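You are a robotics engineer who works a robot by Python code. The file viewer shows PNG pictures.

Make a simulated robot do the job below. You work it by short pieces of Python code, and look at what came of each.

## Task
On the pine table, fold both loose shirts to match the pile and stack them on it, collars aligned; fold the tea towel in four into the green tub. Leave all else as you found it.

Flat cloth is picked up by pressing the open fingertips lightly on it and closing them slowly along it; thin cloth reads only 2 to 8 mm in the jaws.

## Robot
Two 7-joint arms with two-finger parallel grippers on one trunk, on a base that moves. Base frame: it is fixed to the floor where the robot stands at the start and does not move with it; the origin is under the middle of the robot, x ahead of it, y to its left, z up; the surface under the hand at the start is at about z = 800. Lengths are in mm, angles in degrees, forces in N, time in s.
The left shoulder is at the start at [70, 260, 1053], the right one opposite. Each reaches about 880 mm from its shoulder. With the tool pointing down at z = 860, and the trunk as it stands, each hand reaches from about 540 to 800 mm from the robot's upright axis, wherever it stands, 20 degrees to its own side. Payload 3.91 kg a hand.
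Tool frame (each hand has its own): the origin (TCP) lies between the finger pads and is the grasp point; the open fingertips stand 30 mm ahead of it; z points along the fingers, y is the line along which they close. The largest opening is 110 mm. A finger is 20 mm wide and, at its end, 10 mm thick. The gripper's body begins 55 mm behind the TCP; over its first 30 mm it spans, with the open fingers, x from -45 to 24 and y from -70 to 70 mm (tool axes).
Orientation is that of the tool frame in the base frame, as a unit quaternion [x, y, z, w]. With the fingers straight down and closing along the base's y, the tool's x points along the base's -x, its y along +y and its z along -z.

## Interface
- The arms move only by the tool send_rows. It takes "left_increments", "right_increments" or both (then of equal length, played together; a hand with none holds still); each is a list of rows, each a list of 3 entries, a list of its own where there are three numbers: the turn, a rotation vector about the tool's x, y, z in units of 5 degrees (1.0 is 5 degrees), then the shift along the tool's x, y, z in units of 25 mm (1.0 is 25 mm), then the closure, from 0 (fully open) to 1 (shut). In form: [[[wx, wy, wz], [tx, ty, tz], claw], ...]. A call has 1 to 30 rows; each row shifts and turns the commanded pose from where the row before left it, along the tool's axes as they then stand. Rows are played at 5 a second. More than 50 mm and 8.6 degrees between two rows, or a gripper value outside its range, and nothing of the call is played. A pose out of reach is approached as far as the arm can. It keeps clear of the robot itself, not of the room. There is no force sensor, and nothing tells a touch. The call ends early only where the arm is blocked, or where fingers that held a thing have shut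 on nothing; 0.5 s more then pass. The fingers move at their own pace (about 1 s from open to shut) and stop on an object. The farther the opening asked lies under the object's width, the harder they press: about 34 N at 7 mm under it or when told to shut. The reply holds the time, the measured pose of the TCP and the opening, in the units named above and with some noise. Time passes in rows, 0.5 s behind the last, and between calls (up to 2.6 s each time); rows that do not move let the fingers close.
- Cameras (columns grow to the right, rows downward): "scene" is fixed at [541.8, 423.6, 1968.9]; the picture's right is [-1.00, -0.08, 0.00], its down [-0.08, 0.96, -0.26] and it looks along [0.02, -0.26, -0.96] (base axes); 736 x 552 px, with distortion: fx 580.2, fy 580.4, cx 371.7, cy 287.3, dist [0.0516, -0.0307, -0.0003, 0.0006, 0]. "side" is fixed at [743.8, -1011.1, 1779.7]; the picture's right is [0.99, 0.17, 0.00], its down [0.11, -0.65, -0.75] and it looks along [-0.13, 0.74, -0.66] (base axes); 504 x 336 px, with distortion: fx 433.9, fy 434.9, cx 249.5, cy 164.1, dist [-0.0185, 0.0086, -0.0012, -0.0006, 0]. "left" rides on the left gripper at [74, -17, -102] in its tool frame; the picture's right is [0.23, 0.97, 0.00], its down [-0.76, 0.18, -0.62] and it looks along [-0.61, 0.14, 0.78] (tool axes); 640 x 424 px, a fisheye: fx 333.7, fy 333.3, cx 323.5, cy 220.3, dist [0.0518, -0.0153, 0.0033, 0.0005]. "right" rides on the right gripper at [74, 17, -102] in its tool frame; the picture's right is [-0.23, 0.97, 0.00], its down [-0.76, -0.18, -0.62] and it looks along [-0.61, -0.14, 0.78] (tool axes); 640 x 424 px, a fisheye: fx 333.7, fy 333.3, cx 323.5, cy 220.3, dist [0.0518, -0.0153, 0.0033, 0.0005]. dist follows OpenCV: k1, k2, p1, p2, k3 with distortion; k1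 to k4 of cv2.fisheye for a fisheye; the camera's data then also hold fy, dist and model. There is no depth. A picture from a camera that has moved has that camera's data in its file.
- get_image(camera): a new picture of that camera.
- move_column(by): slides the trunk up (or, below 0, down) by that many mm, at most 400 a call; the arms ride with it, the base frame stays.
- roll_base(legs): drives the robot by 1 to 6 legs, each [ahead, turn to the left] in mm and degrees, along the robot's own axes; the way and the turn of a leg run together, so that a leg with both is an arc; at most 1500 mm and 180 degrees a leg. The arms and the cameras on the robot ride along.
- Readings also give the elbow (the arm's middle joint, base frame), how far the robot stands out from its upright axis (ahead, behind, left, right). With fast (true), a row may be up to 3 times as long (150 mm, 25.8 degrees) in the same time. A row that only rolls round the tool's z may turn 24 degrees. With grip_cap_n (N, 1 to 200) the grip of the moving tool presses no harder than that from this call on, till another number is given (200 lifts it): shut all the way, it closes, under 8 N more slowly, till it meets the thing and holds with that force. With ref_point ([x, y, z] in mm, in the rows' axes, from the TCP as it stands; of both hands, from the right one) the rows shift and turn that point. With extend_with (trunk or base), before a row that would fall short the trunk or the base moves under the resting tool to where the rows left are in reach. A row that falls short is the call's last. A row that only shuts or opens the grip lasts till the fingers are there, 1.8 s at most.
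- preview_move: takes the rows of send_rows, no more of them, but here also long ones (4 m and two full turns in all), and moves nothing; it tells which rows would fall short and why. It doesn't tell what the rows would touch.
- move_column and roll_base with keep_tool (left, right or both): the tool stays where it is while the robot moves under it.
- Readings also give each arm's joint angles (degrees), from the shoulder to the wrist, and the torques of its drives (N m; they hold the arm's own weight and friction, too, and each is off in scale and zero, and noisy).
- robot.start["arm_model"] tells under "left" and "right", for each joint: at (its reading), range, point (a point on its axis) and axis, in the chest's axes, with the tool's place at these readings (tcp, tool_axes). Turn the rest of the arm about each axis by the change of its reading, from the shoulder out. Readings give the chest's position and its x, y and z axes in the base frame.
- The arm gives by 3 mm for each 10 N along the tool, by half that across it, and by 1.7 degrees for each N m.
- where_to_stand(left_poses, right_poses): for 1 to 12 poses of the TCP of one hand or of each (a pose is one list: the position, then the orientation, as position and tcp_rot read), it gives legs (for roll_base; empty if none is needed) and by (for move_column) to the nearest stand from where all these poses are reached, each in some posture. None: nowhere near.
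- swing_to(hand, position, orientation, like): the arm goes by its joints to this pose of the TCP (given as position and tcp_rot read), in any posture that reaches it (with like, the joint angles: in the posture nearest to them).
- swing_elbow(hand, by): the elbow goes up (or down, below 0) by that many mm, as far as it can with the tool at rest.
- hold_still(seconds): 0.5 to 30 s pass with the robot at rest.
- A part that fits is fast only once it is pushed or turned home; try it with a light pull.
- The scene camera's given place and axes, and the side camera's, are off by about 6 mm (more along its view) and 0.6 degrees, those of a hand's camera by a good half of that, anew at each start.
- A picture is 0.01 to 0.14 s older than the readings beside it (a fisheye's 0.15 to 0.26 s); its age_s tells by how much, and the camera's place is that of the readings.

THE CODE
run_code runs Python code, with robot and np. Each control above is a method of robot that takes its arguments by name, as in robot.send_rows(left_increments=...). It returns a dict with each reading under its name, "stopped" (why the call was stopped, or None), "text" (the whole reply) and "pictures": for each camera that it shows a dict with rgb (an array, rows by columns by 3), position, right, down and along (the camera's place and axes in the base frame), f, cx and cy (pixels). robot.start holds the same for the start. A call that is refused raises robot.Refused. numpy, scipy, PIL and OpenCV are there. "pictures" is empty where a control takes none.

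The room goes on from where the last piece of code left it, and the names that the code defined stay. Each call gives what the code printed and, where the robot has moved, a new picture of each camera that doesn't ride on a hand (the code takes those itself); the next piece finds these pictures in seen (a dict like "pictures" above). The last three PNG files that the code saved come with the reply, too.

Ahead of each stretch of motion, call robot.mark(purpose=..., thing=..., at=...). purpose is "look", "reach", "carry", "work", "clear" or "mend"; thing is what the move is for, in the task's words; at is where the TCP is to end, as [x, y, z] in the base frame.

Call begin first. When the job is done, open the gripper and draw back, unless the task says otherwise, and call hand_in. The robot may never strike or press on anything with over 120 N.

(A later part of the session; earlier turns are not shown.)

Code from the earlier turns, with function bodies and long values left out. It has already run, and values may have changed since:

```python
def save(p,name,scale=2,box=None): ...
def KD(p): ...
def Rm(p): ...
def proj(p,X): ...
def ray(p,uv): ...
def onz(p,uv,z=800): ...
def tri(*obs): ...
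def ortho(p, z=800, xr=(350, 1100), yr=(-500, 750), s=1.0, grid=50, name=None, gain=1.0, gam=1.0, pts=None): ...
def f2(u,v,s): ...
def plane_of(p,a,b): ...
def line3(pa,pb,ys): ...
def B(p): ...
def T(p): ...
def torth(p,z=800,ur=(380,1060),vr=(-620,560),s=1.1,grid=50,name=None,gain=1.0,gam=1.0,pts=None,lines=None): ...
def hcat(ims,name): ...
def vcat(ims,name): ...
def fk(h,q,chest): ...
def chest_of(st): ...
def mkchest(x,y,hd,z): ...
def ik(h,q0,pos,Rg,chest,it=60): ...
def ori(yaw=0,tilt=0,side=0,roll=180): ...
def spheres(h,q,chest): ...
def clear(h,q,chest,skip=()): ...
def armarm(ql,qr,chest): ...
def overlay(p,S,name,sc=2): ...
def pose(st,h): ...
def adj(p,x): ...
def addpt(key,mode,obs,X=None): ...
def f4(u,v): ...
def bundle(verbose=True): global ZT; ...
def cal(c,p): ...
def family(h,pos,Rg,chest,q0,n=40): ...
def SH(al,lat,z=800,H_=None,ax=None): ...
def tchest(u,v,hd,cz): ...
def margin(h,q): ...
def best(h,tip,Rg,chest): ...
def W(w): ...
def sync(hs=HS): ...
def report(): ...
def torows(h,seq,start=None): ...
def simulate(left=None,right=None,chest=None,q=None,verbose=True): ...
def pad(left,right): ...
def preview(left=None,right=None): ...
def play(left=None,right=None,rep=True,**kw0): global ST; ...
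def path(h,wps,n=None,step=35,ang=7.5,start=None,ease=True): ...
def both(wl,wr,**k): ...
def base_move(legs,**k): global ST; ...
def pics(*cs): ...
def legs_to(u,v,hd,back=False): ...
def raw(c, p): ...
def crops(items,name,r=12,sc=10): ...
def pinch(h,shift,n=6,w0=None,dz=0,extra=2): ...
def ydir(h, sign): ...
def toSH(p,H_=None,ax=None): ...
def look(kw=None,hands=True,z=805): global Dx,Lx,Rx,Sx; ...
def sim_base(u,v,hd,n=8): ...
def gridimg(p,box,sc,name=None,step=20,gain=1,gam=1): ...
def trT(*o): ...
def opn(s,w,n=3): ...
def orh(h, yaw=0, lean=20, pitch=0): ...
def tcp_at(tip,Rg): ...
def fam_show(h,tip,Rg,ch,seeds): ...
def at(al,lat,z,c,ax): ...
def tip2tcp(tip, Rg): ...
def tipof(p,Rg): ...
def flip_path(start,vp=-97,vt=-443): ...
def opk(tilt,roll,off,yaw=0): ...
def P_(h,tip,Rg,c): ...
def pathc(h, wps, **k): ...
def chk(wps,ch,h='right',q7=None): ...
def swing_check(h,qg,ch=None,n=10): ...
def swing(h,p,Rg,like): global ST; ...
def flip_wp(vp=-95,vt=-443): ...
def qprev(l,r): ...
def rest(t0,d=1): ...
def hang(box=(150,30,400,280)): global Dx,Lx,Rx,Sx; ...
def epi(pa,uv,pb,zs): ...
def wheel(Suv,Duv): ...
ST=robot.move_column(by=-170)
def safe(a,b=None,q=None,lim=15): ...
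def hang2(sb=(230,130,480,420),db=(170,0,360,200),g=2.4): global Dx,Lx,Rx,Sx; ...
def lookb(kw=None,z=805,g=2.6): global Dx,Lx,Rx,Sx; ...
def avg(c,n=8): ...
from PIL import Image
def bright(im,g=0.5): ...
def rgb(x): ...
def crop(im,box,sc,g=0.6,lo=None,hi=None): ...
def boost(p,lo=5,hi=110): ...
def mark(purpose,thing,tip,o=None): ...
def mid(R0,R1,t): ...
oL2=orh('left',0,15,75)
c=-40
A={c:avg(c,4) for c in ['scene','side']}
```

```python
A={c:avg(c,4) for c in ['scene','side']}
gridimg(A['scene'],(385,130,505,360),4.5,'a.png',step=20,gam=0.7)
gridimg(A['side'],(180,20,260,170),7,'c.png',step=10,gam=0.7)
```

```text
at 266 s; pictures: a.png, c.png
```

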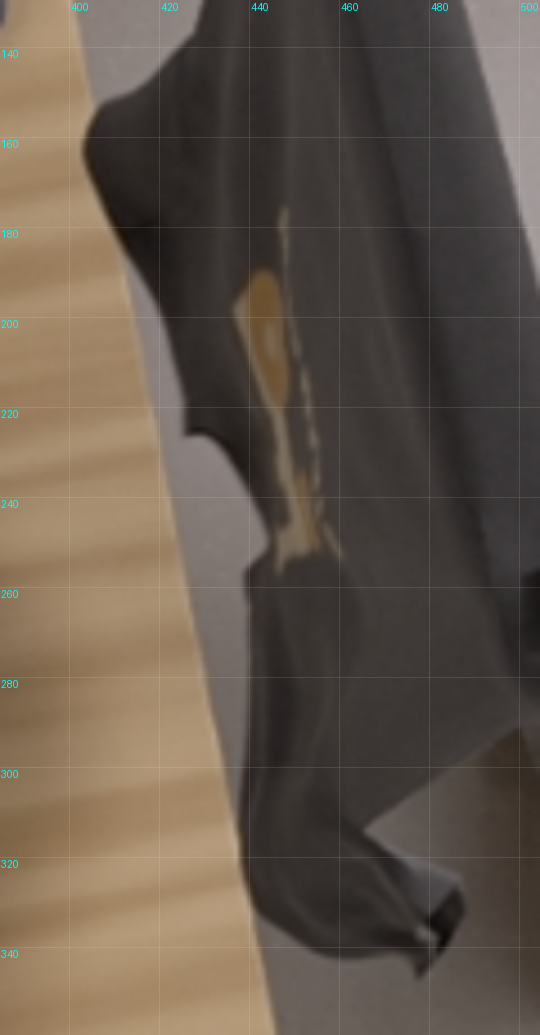

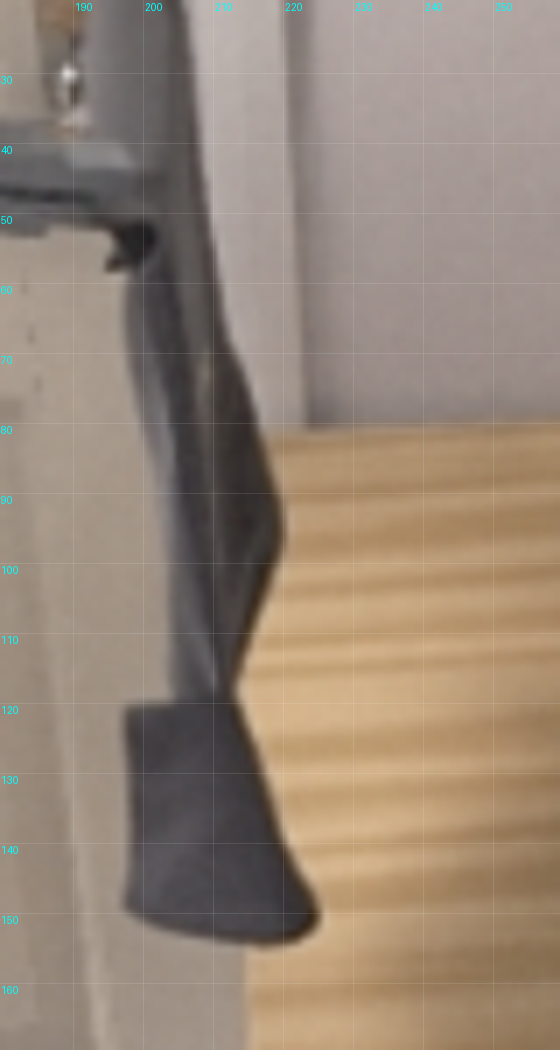

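```python
c=-55
def two(wps,hw=123,ln=15,**k):
    a=pathc('left',[((u,c+hw,z),orh('left',0,ln,p),None) for u,z,p in wps],**k); b=pathc('right',[((u,c-hw,z),orh('right',0,ln,p),None) for u,z,p in wps],**k)
    return pad(a,b)
a,b=two([(425,1195,70),(500,1110,64),(600,1030,60),(665,972,58)],n=20)
ok=safe(a,b); print(ok)
q=simulate(a,b,verbose=False)
for bu,cz in [(40,1163),(40,1080),(80,1080),(102,1053)]:
    ch=tchest(bu,-140,2.1,cz)
    q2=simulate([a[-1]]*3,[b[-1]]*3,chest=ch,q=q)
    a3=pathc('left',[((780,c+123,870),orh('left',0,15,50),None),((845,c+123,815),orh('left',0,15,47),None)],start=a[-1],n=10)
    b3=pathc('right',[((780,c-123,870),orh('right',0,15,50),None),((845,c-123,815),orh('right',0,15,47),None)],start=b[-1],n=10)
    simulate(a3,b3,chest=ch,q=q2); print()
```

```text
n 20 {'l.marg': (17, 1), 'r.marg': (16, 0)} {'left': array([ 86.,  26., -90.,  61., -28., -15.,  15.]), 'right': array([  98.,    8., -118.,   61.,  -24.,  -19.,   48.])}
preview: every row is in reach
True
n 3 {'l.door': (55, 0), 'l.handle': (39, 0), 'l.marg': (23, 0), 'r.marg': (27, 0)} {'left': array([ 85.,  48., -89., 121., -42., -47.,  40.]), 'right': array([ 105.,   17., -114.,  117.,  -57.,  -54.,   88.])}
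n 10 {'l.cloths': (61, 3), 'l.table': (14, 9), 'l.door': (59, 0), 'l.handle': (34, 1), 'l.marg': (26, 0), 'r.cloths': (47, 8), 'r.table': (14, 9), 'r.pile': (45, 7), 'r.marg': (27, 9)} {'left': array([ 75.,  24., -93.,  59., -26., -14.,  16.]), 'right': array([  86.,    8., -120.,   59.,  -22.,  -18.,   48.])}

n 3 {'l.door': (64, 0), 'l.handle': (26, 0), 'l.marg': (21, 0), 'r.marg': (22, 0)} {'left': array([ 96.,  46., -84., 123., -59., -39.,  55.]), 'right': array([ 116.,   17., -110.,  119.,  -62.,  -43.,   93.])}
n 10 {'l.cloths': (61, 3), 'l.table': (14, 9), 'l.door': (66, 0), 'l.handle': (21, 1), 'l.marg': (25, 0), 'r.shelf': (69, 9), 'r.cloths': (46, 8), 'r.table': (14, 9), 'r.pile': (45, 7), 'r.marg': (25, 0)} {'left': array([ 82.,  27., -89.,  66., -36., -16.,  21.]), 'right': array([  94.,   11., -115.,   66.,  -31.,  -18.,   50.])}

n 3 {'l.door': (60, 0), 'l.handle': (35, 0), 'l.marg': (13, 0), 'r.marg': (13, 0)} {'left': array([ 99.,  47., -86., 131., -65., -41.,  66.]), 'right': array([ 119.,   14., -110.,  127.,  -71.,  -44.,  108.])}
n 10 {'l.cloths': (58, 9), 'l.table': (14, 9), 'l.door': (60, 0), 'l.handle': (18, 2), 'l.marg': (16, 0), 'r.shelf': (60, 9), 'r.cloths': (37, 8), 'r.table': (14, 9), 'r.pile': (45, 7), 'r.marg': (16, 0)} {'left': array([ 82.,  32., -89.,  79., -38., -22.,  25.]), 'right': array([  95.,   15., -114.,   78.,  -34.,  -25.,   54.])}

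n 3 {'l.door': (63, 0), 'l.handle': (43, 0), 'l.marg': (8, 0), 'r.marg': (10, 0)} {'left': array([105.,  46., -85., 136., -72., -37.,  76.]), 'right': array([ 124.,   12., -109.,  131.,  -74.,  -39.,  115.])}
n 10 {'l.cloths': (54, 8), 'l.table': (14, 9), 'l.door': (62, 0), 'l.handle': (23, 2), 'l.marg': (11, 0), 'r.shelf': (55, 9), 'r.cloths': (33, 8), 'r.table': (14, 9), 'r.pile': (45, 7), 'r.marg': (12, 0)} {'left': array([ 84.,  35., -87.,  86., -42., -25.,  30.]), 'right': array([  98.,   17., -112.,   85.,  -38.,  -28.,   58.])}
at 267 s; pictures: scene, side
```

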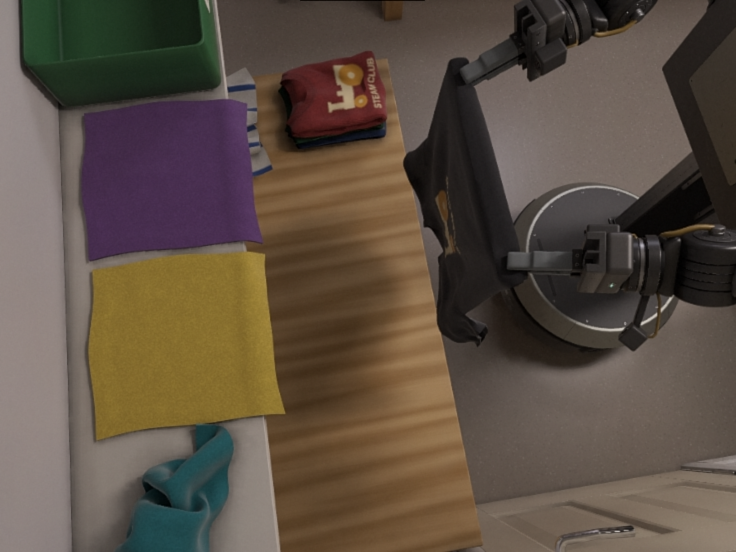

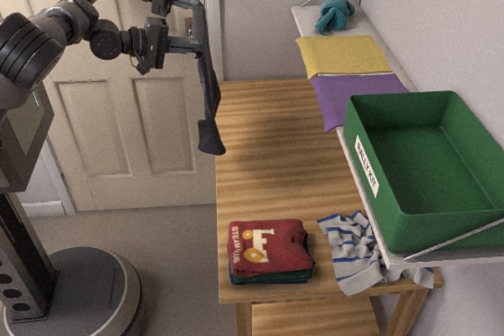

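```python
a,b=two([(410,1195,70),(490,1112,64),(600,1030,60),(665,972,58)],n=20)
mark('work','black shirt',(665,c+123,972),orh('left',0,15,58))
if safe(a,b): play(a,b)
Lx,Rx,Sx,Dx=pics('left','right','scene','side')
crop(Sx['rgb'],(260,120,480,380),4,0.6).save('a.png')
crop(Dx['rgb'],(180,80,340,220),6,0.6).save('c.png')
```

```text
n 20 {'l.marg': (15, 4), 'r.marg': (14, 2)} {'left': array([ 86.,  26., -89.,  61., -28., -15.,  15.]), 'right': array([  98.,    9., -118.,   61.,  -24.,  -19.,   48.])}
preview: every row is in reach
left tip [669.15  78.4  969.78] err [ 1.95  0.7  -0.86] w 3.9 q [ 85.  26. -89.  61. -28. -15.  14.] {'shelf': 120, 'cloths': 90, 'tub': 404, 'wall': 378, 'table': 149, 'door': 182, 'handle': 138, 'pile': 414}
right tip [ 668.7  -187.42  969.33] err [ 1.47  0.27 -1.36] w 3.4 q [  97.    9. -117.   60.  -24.  -20.   47.] {'shelf': 121, 'cloths': 91, 'tub': 176, 'wall': 378, 'table': 147, 'door': 685, 'handle': 641, 'pile': 128}
base [-187.31 -147.36] 2.1 chest z 1168.7 aa 209 t 271.5 stopped None
at 272 s; pictures: scene, side, a.png, c.png
```

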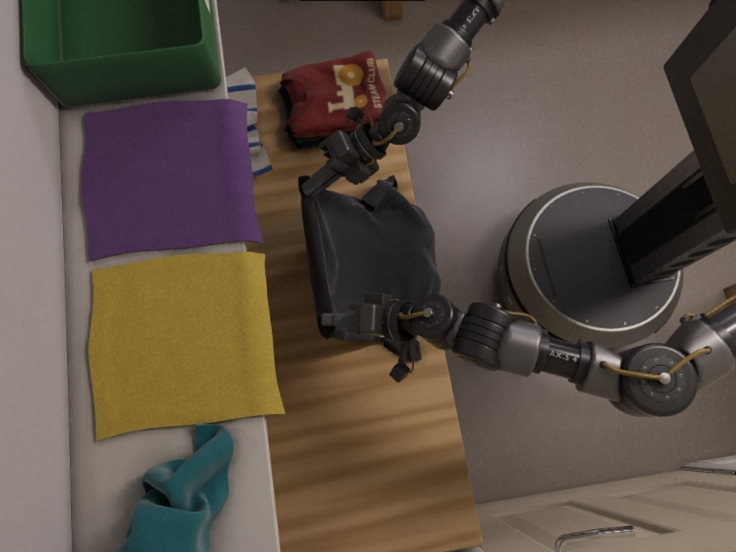

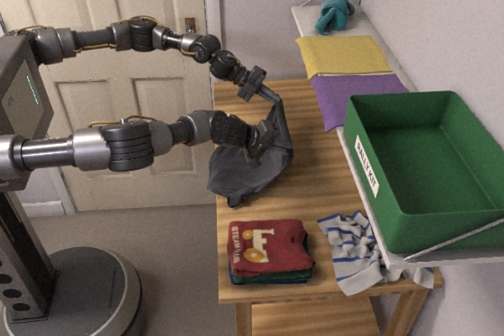

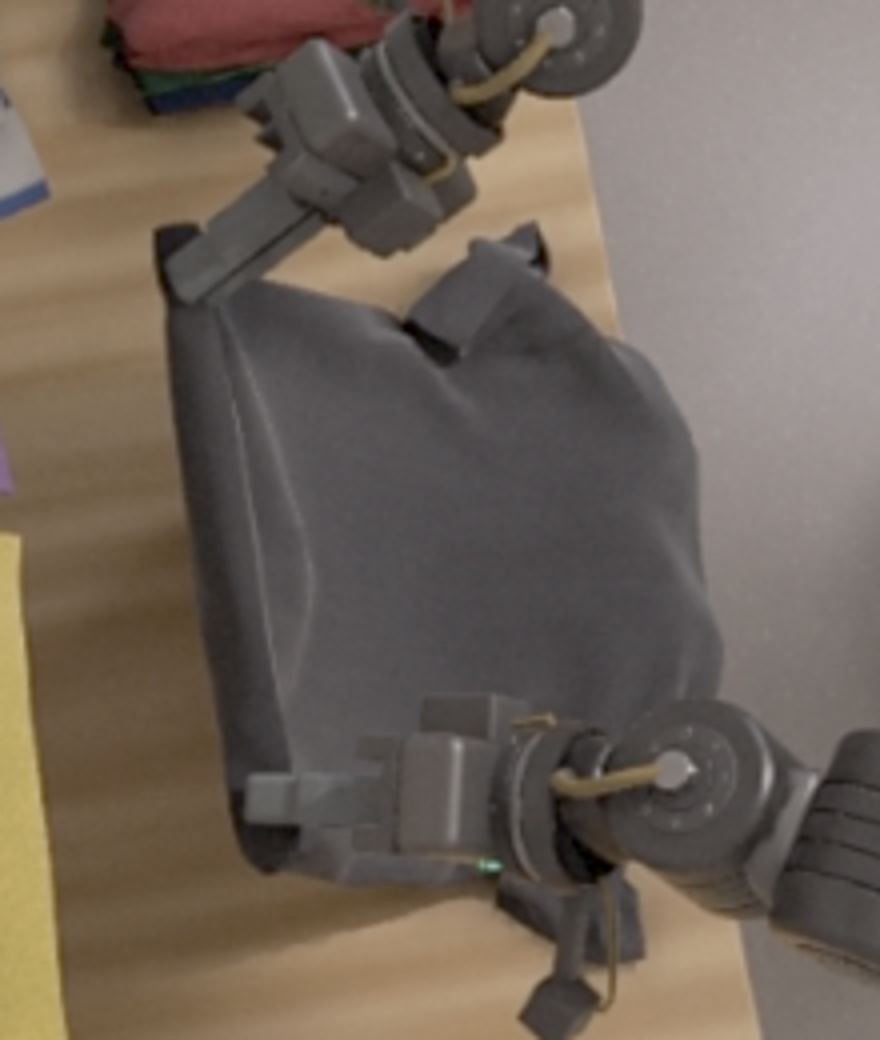

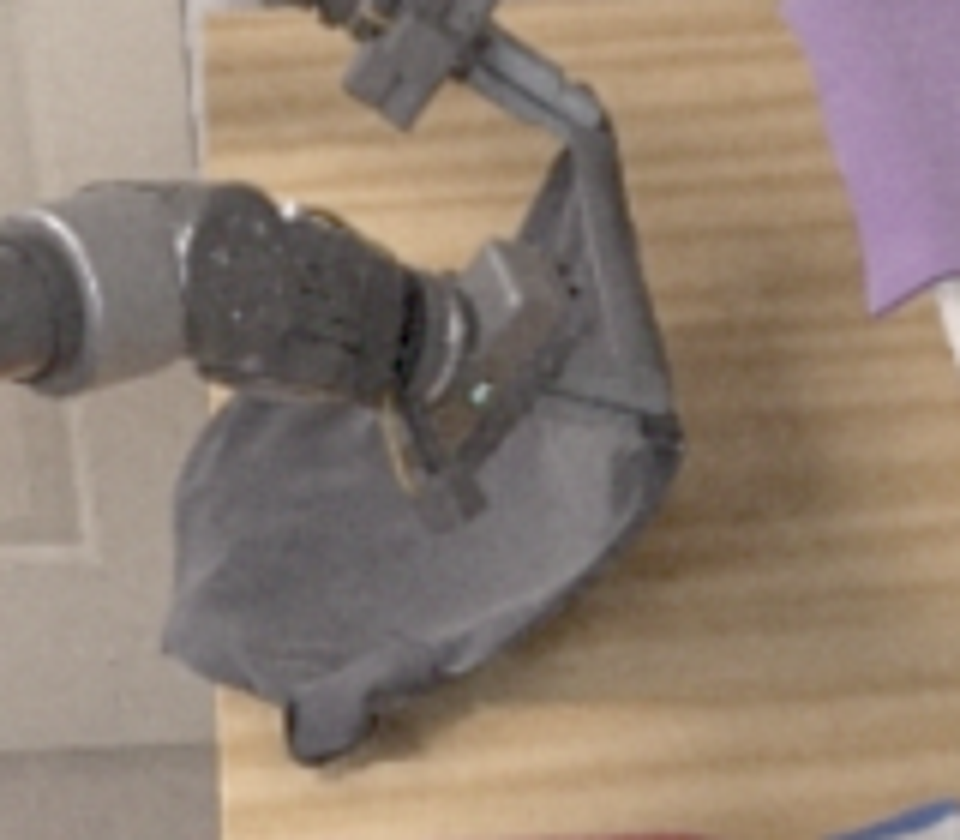

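```python
mark('work','black shirt',(848,c+133,812),orh('left',0,15,47))
base_move([[215.,0.]],keep_tool='both')
a,b=two([(780,872,50),(848,815,47)],n=12)
if safe(a,b,lim=12): play(a,b)
Lx,Rx,Sx,Dx=pics('left','right','scene','side')
crop(Sx['rgb'],(240,120,460,380),4,0.6).save('a.png')
Image.fromarray(np.hstack([bright(Lx['rgb'],0.55),bright(Rx['rgb'],0.55)])).resize((1920,636),Image.LANCZOS).save('b.png')
crop(Dx['rgb'],(200,80,370,220),6,0.6).save('c.png')
```

```text
left tip [674.12  76.77 969.76] err [0. 0. 0.] w 3.9 q [ 82.  47. -86. 118. -41. -46.  36.] {'shelf': 115, 'cloths': 85, 'tub': 401, 'wall': 373, 'table': 149, 'door': 58, 'handle': 36, 'pile': 413}
right tip [ 672.91 -188.24  969.03] err [0. 0. 0.] w 3.4 q [ 104.   18. -113.  115.  -53.  -53.   82.] {'shelf': 116, 'cloths': 86, 'tub': 172, 'wall': 374, 'table': 148, 'door': 686, 'handle': 641, 'pile': 129}
base [  33.8  -140.14] 2.4 chest z 1168.8 aa 208 t 276.7 stopped None
n 12 {'l.table': (14, 11), 'l.handle': (34, 0), 'l.marg': (29, 0), 'r.cloths': (47, 10), 'r.table': (14, 11), 'r.pile': (46, 9), 'r.marg': (27, 10)} {'left': array([ 74.,  22., -91.,  55., -26., -12.,  14.]), 'right': array([  85.,    7., -120.,   55.,  -21.,  -16.,   47.])}
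preview: every row is in reach
left tip [850.35  78.33 813.14] err [ 0.39  0.79 -0.16] w 3.9 q [ 74.  22. -90.  55. -27. -12.  13.] {'shelf': 88, 'cloths': 67, 'tub': 419, 'wall': 190, 'table': 13, 'door': 195, 'handle': 137, 'pile': 403}
right tip [ 849.38 -186.93  814.  ] err [-0.54  0.67  0.74] w 3.4 q [  85.    7. -119.   55.  -22.  -16.   46.] {'shelf': 71, 'cloths': 47, 'tub': 99, 'wall': 191, 'table': 15, 'door': 685, 'handle': 702, 'pile': 56}
base [  33.68 -140.21] 2.4 chest z 1166.7 aa 207 t 280.4 stopped None
at 281 s; pictures: scene, side, a.png, b.png, c.png
```

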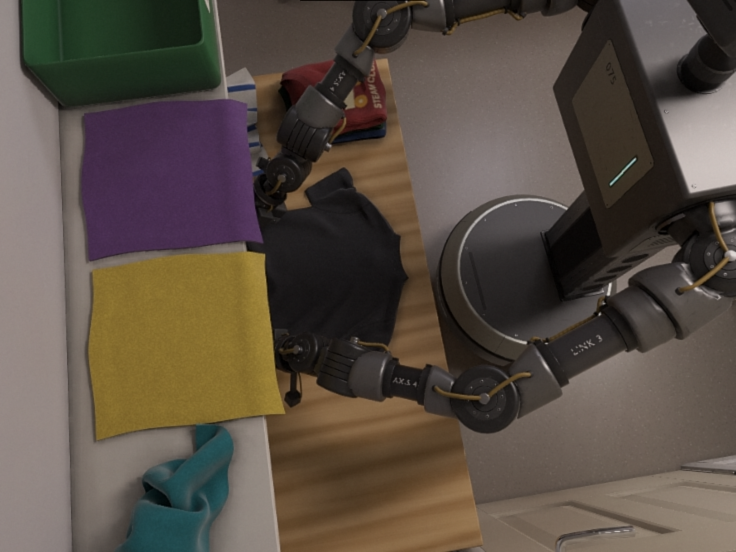

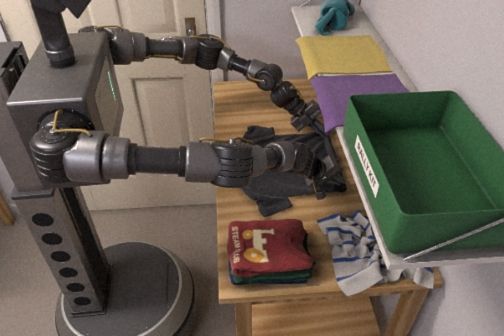

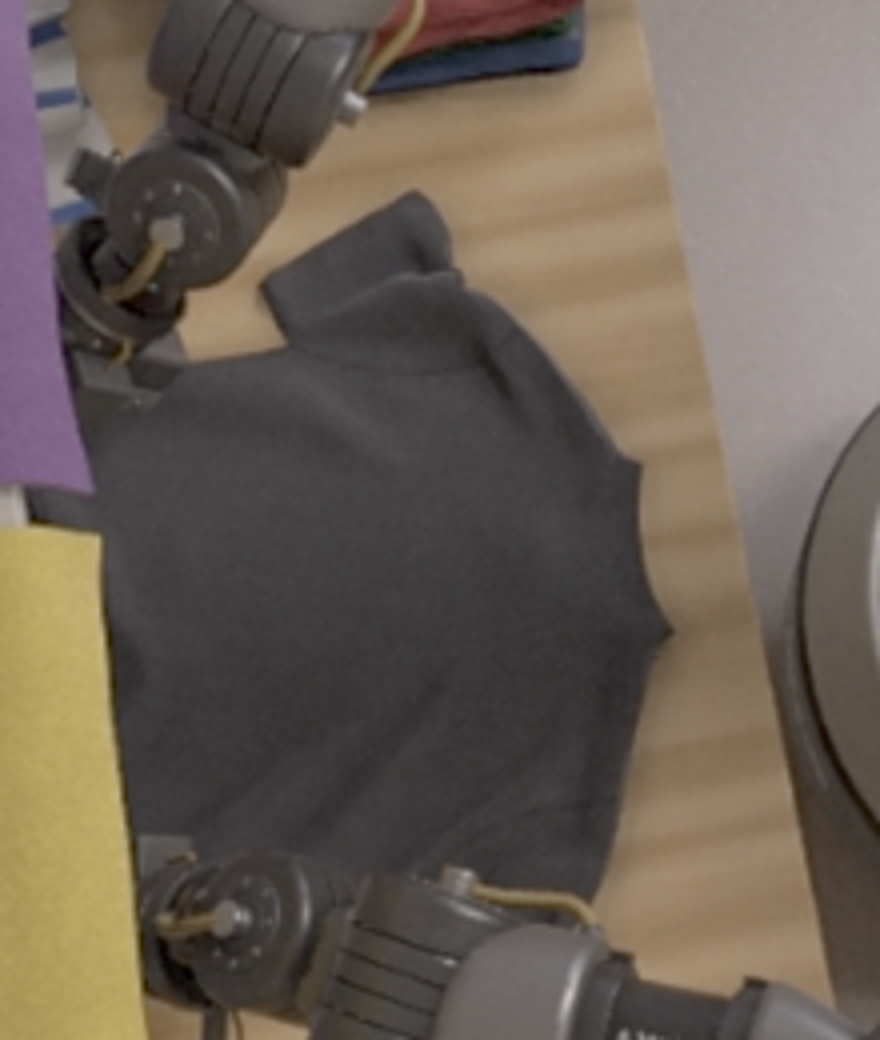

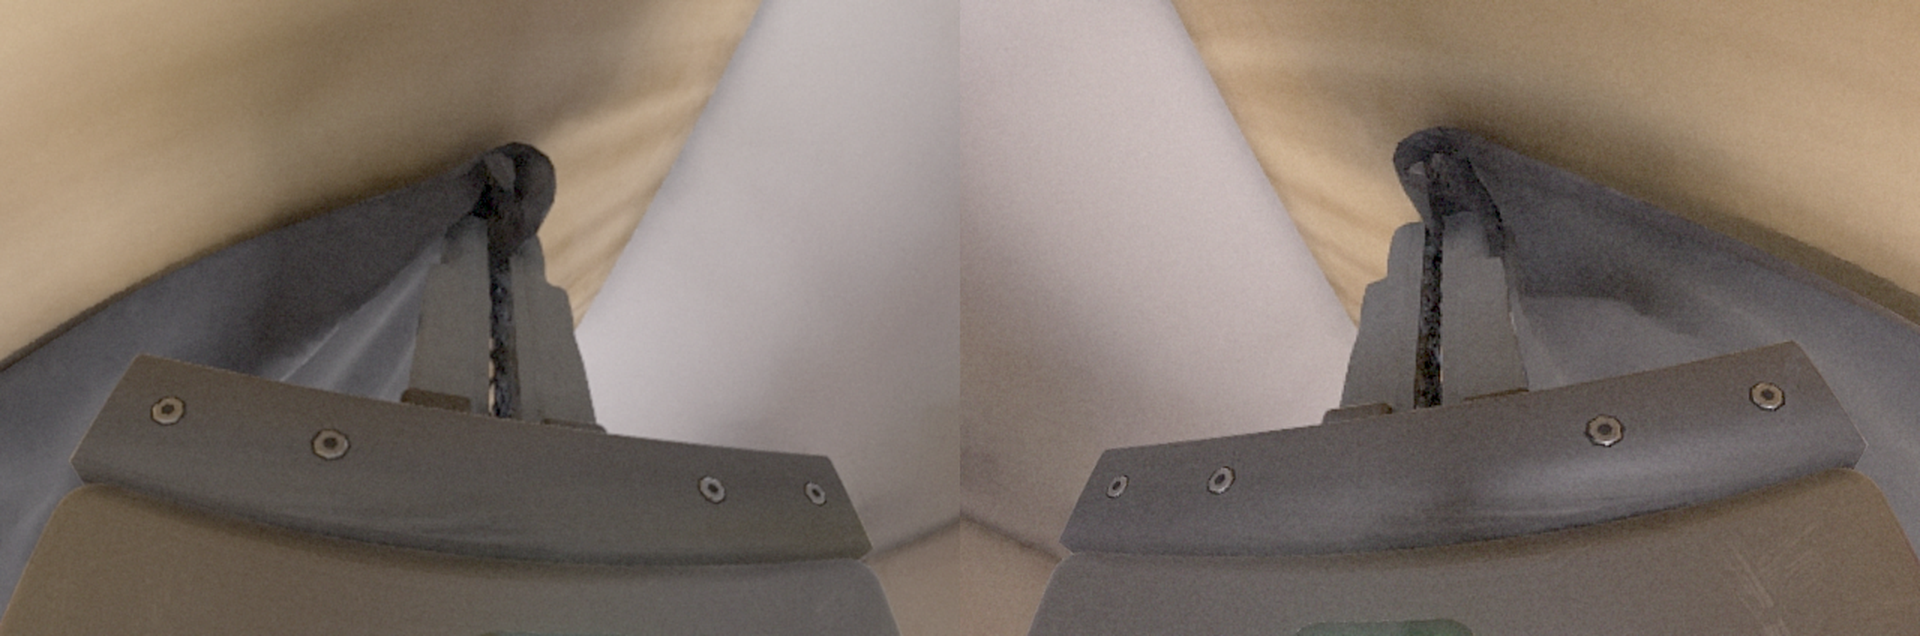

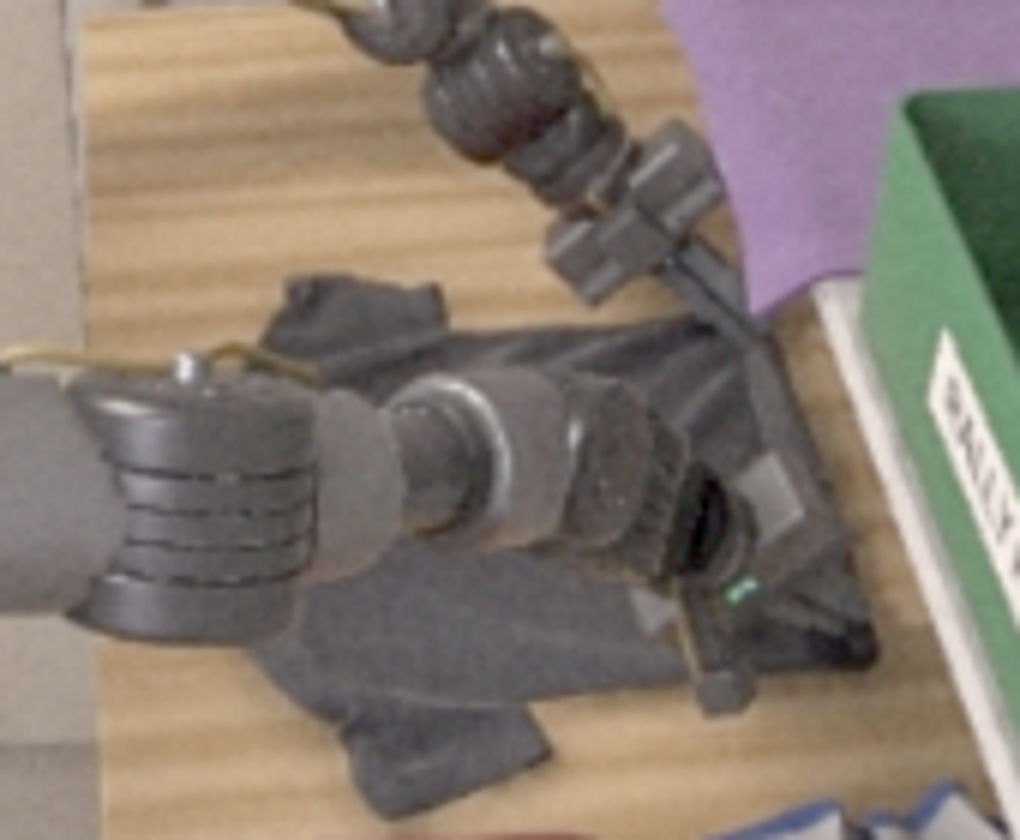

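```python
def two2(wps,hw=123,ln=15,st=(None,None),**k):
    a=pathc('left',[((u,c+hw,z),orh('left',0,ln,p),w) for u,z,p,w in wps],start=st[0],**k); b=pathc('right',[((u,c-hw,z),orh('right',0,ln,p),w) for u,z,p,w in wps],start=st[1],**k)
    return pad(a,b)
a,b=two2([(852,824,48,W(30))],n=4)
a=a+[a[-1]]*2; b=b+[b[-1]]*2
a2,b2=two2([(868,842,52,W(30)),(895,846,57,W(30)),(922,838,59,W(30))],st=(a[-1],b[-1]),n=10)
print(safe(a+a2,b+b2,lim=12))
```

```text
n 16 {'l.table': (13, 15), 'l.marg': (24, 15), 'r.cloths': (37, 8), 'r.table': (13, 15), 'r.marg': (21, 15)} {'left': array([ 73.,  10., -92.,  26., -13.,   1.,   5.]), 'right': array([  78.,   -2., -123.,   26.,  -10.,   -7.,   39.])}
preview: every row is in reach
True
at 281 s; pictures: scene, side
```

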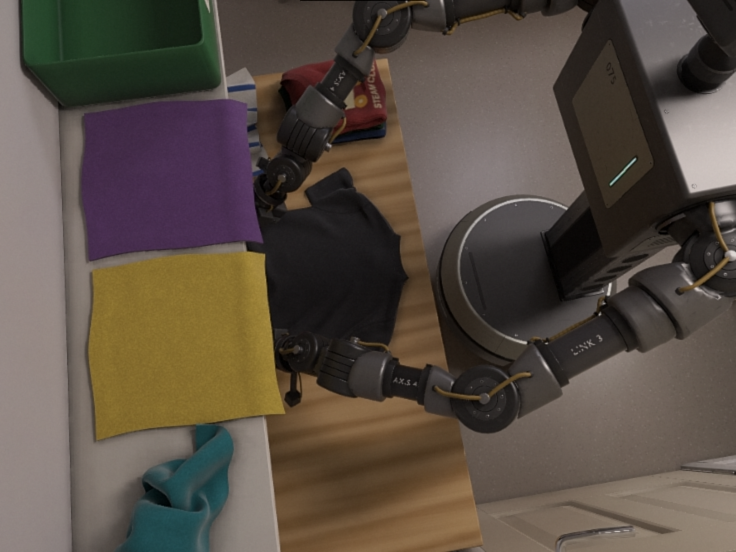

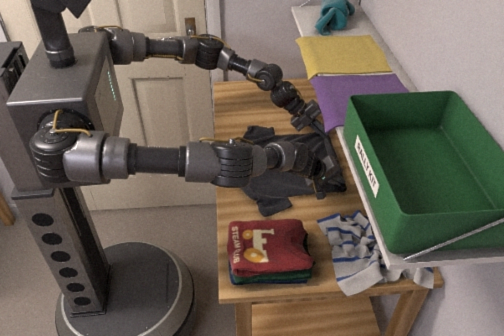

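```python
a2,b2=two2([(868,842,52,W(30)),(895,847,57,W(30))],st=(a[-1],b[-1]),n=7)
mark('work','black shirt',(895,c+133,847),orh('left',0,15,57))
play(a+a2,b+b2)
Lx,Rx,Sx,Dx=pics('left','right','scene','side')
Image.fromarray(np.hstack([bright(Lx['rgb'],0.55),bright(Rx['rgb'],0.55)])).resize((1920,636),Image.LANCZOS).save('b.png')
crop(Dx['rgb'],(200,80,370,220),6,0.6).save('c.png')
```

```text
left tip [897.98  78.34 845.1 ] err [ 0.88  0.65 -0.38] w 29.9 q [ 74.  18. -90.  45. -17.  -9.   7.] {'shelf': 75, 'cloths': 64, 'tub': 411, 'wall': 148, 'table': 27, 'door': 220, 'handle': 163, 'pile': 409}
right tip [ 897.42 -187.05  846.2 ] err [0.24 0.46 0.62] w 30.4 q [  84.    4. -122.   46.  -12.  -16.   42.] {'shelf': 64, 'cloths': 43, 'tub': 93, 'wall': 150, 'table': 27, 'door': 685, 'handle': 713, 'pile': 79}
base [  33.68 -140.21] 2.4 chest z 1168.2 aa 209 t 283.8 stopped None
at 284 s; pictures: scene, side, b.png, c.png
```

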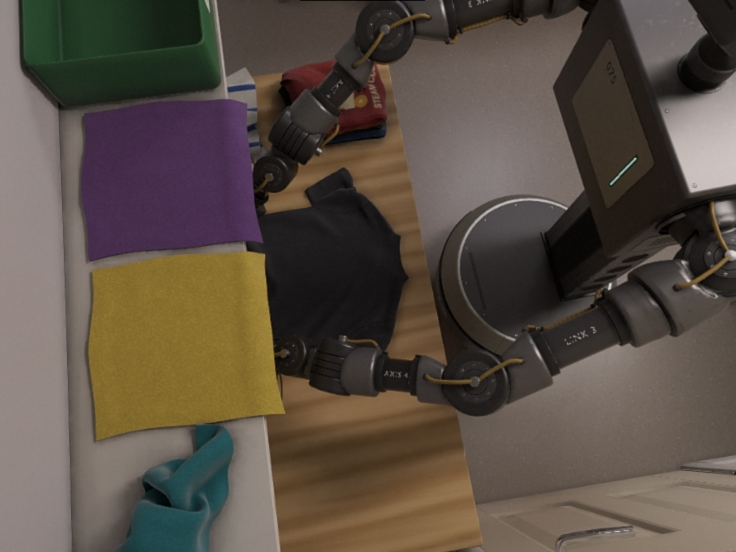

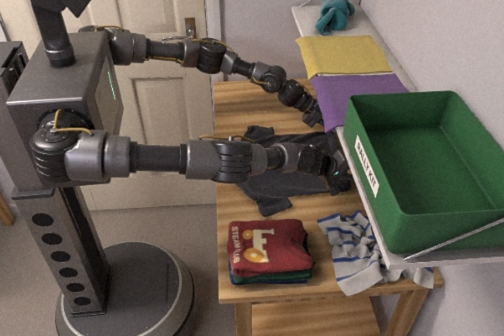

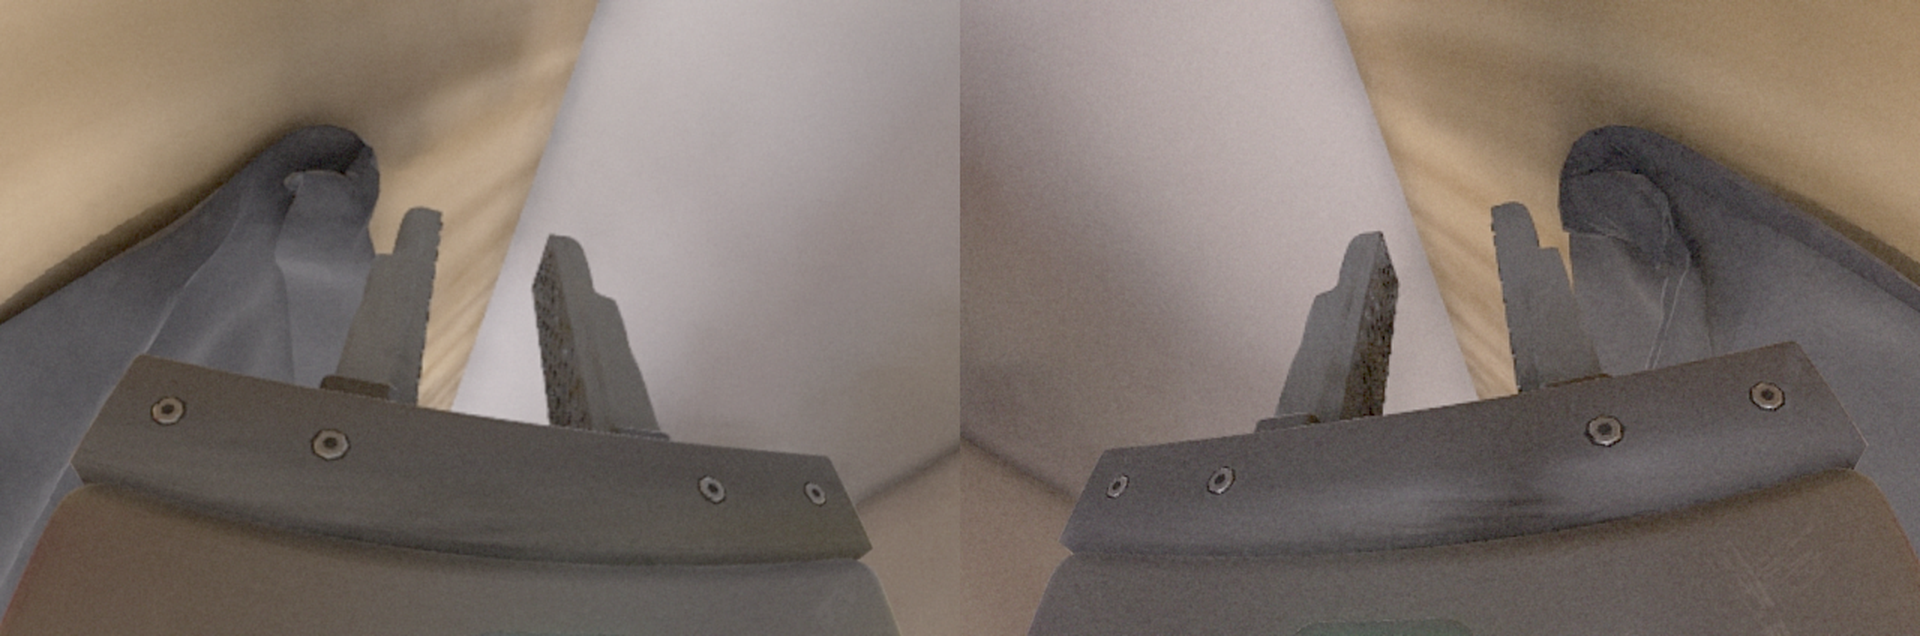

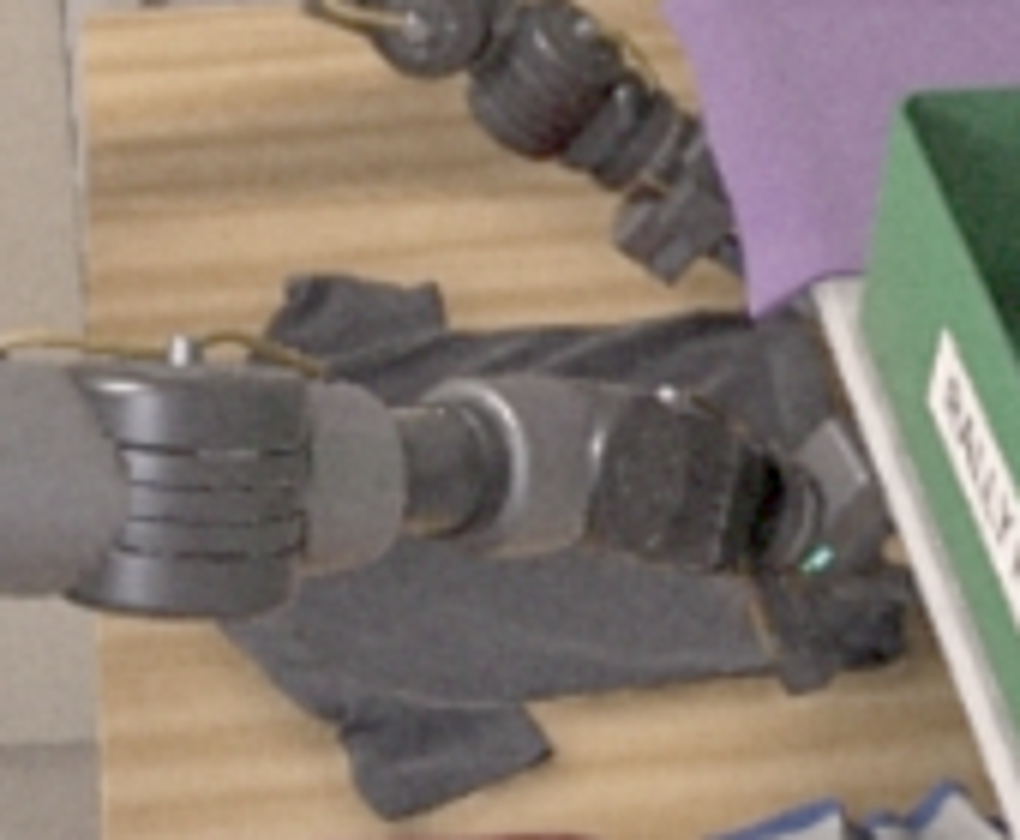

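```python
A={c_:avg(c_) for c_ in ['scene','left','right','side']}
kw=dict(ur=(720,980),vr=(-270,170),s=2.6,grid=20)
torth(boost(A['left'],5,110),z=810,name='a.png',**kw)
torth(boost(A['right'],5,110),z=810,name='b.png',**kw)
torth(boost(A['scene'],5,90),z=804,name='c.png',ur=(430,820),vr=(-380,240),s=1.8,grid=50)
```

```text
at 284 s; pictures: a.png, b.png, c.png
```

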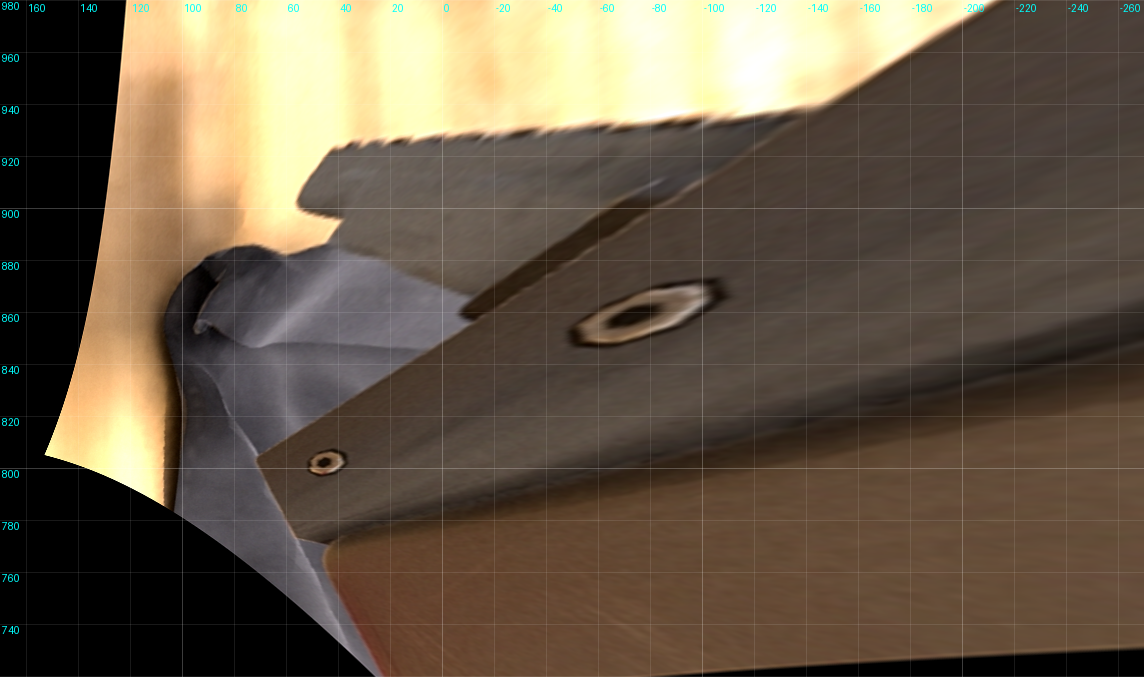

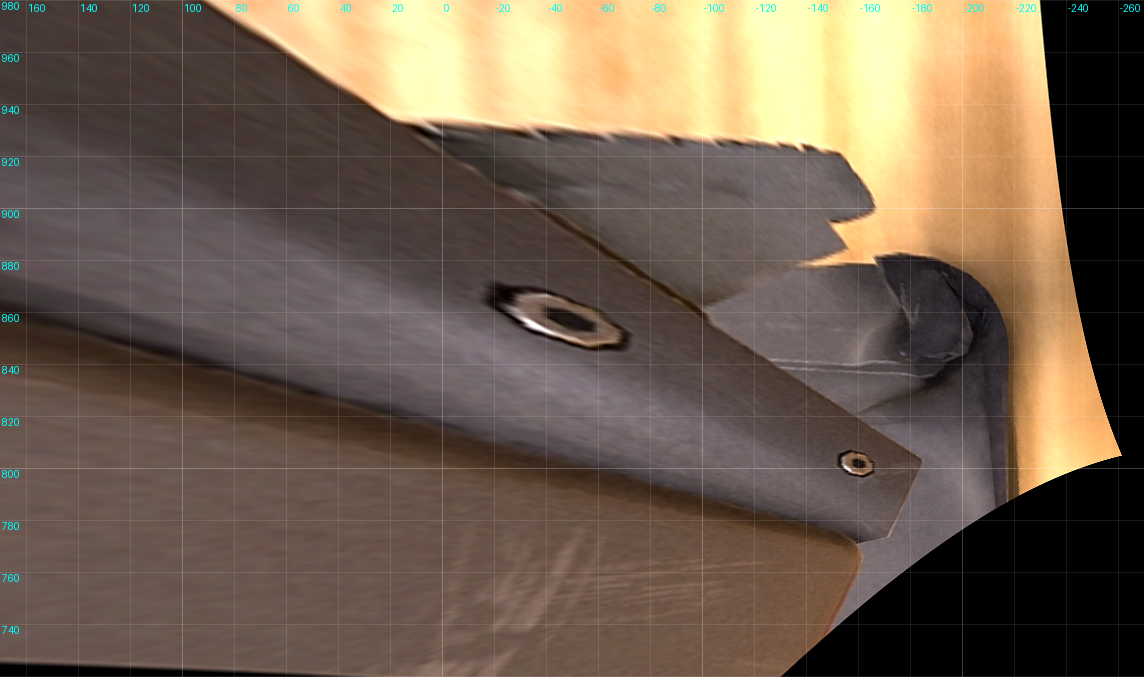

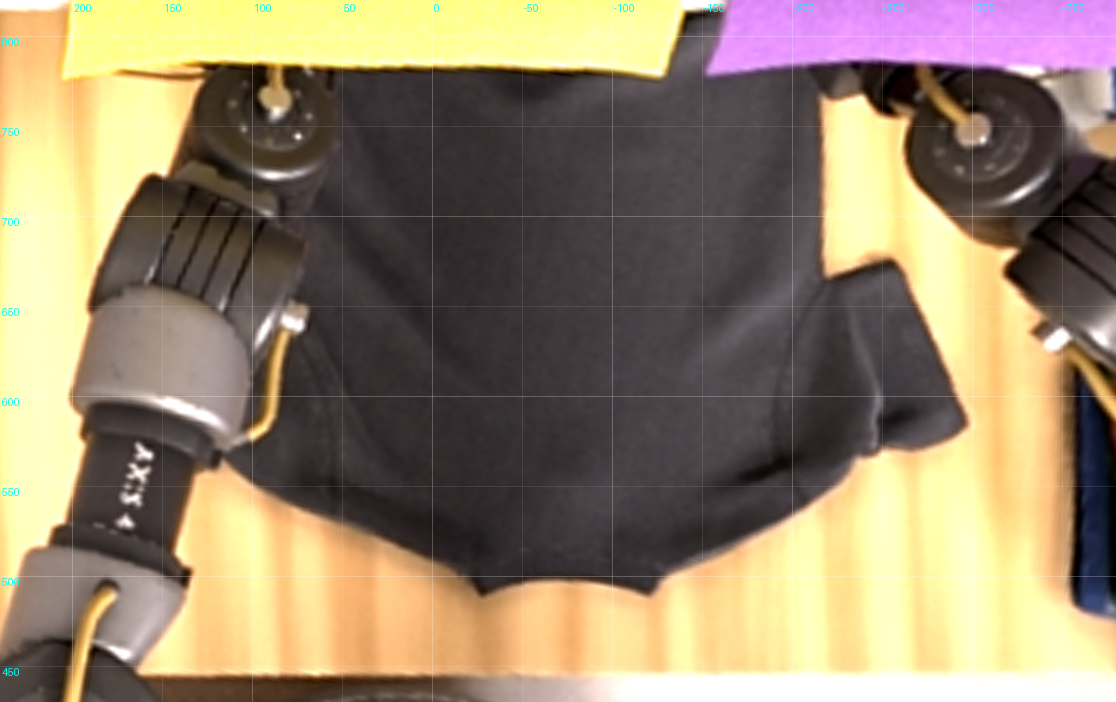

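```python
L0,R0p=A['left'],A['right']
a,b=two2([(850,848,52,W(30)),(812,832,45,W(30))],hw=100,n=8)
mark('reach','black shirt',(812,c+110,832),orh('left',0,15,45))
if safe(a,b,lim=10): play(a,b)
A={c_:avg(c_) for c_ in ['left','right']}
gridimg(L0,(120,60,320,260),4.5,'a0.png',step=20,gam=0.6); gridimg(A['left'],(200,60,400,260),4.5,'a1.png',step=20,gam=0.6)
gridimg(R0p,(340,60,540,260),4.5,'b0.png',step=20,gam=0.6); gridimg(A['right'],(240,60,440,260),4.5,'b1.png',step=20,gam=0.6)
hcat([Image.open('a0.png'),Image.open('a1.png')],'a.png'); hcat([Image.open('b0.png'),Image.open('b1.png')],'b.png')
Image.fromarray(np.hstack([bright(A['left']['rgb'],0.55),bright(A['right']['rgb'],0.55)])).resize((1920,636),Image.LANCZOS).save('c.png')
```

```text
n 8 {'l.table': (29, 0), 'l.marg': (42, 0), 'r.cloths': (39, 1), 'r.table': (29, 0), 'r.marg': (25, 0)} {'left': array([ 75.,  26., -88.,  68., -33., -21.,  19.]), 'right': array([  88.,    8., -117.,   65.,  -28.,  -21.,   52.])}
preview: every row is in reach
left tip [814.3   54.55 828.99] err [ 0.46 -0.09 -1.19] w 29.9 q [ 76.  26. -89.  68. -33. -20.  20.] {'shelf': 86, 'cloths': 66, 'tub': 391, 'wall': 222, 'table': 33, 'door': 174, 'handle': 117, 'pile': 378}
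right tip [ 813.31 -163.88  830.76] err [-0.6   0.81  0.51] w 30.4 q [  89.    8. -118.   66.  -28.  -22.   52.] {'shelf': 74, 'cloths': 46, 'tub': 106, 'wall': 223, 'table': 35, 'door': 662, 'handle': 667, 'pile': 66}
base [  33.68 -140.21] 2.4 chest z 1164.5 aa 162 t 285.8 stopped None
at 286 s; pictures: scene, side, a.png, b.png, c.png
```

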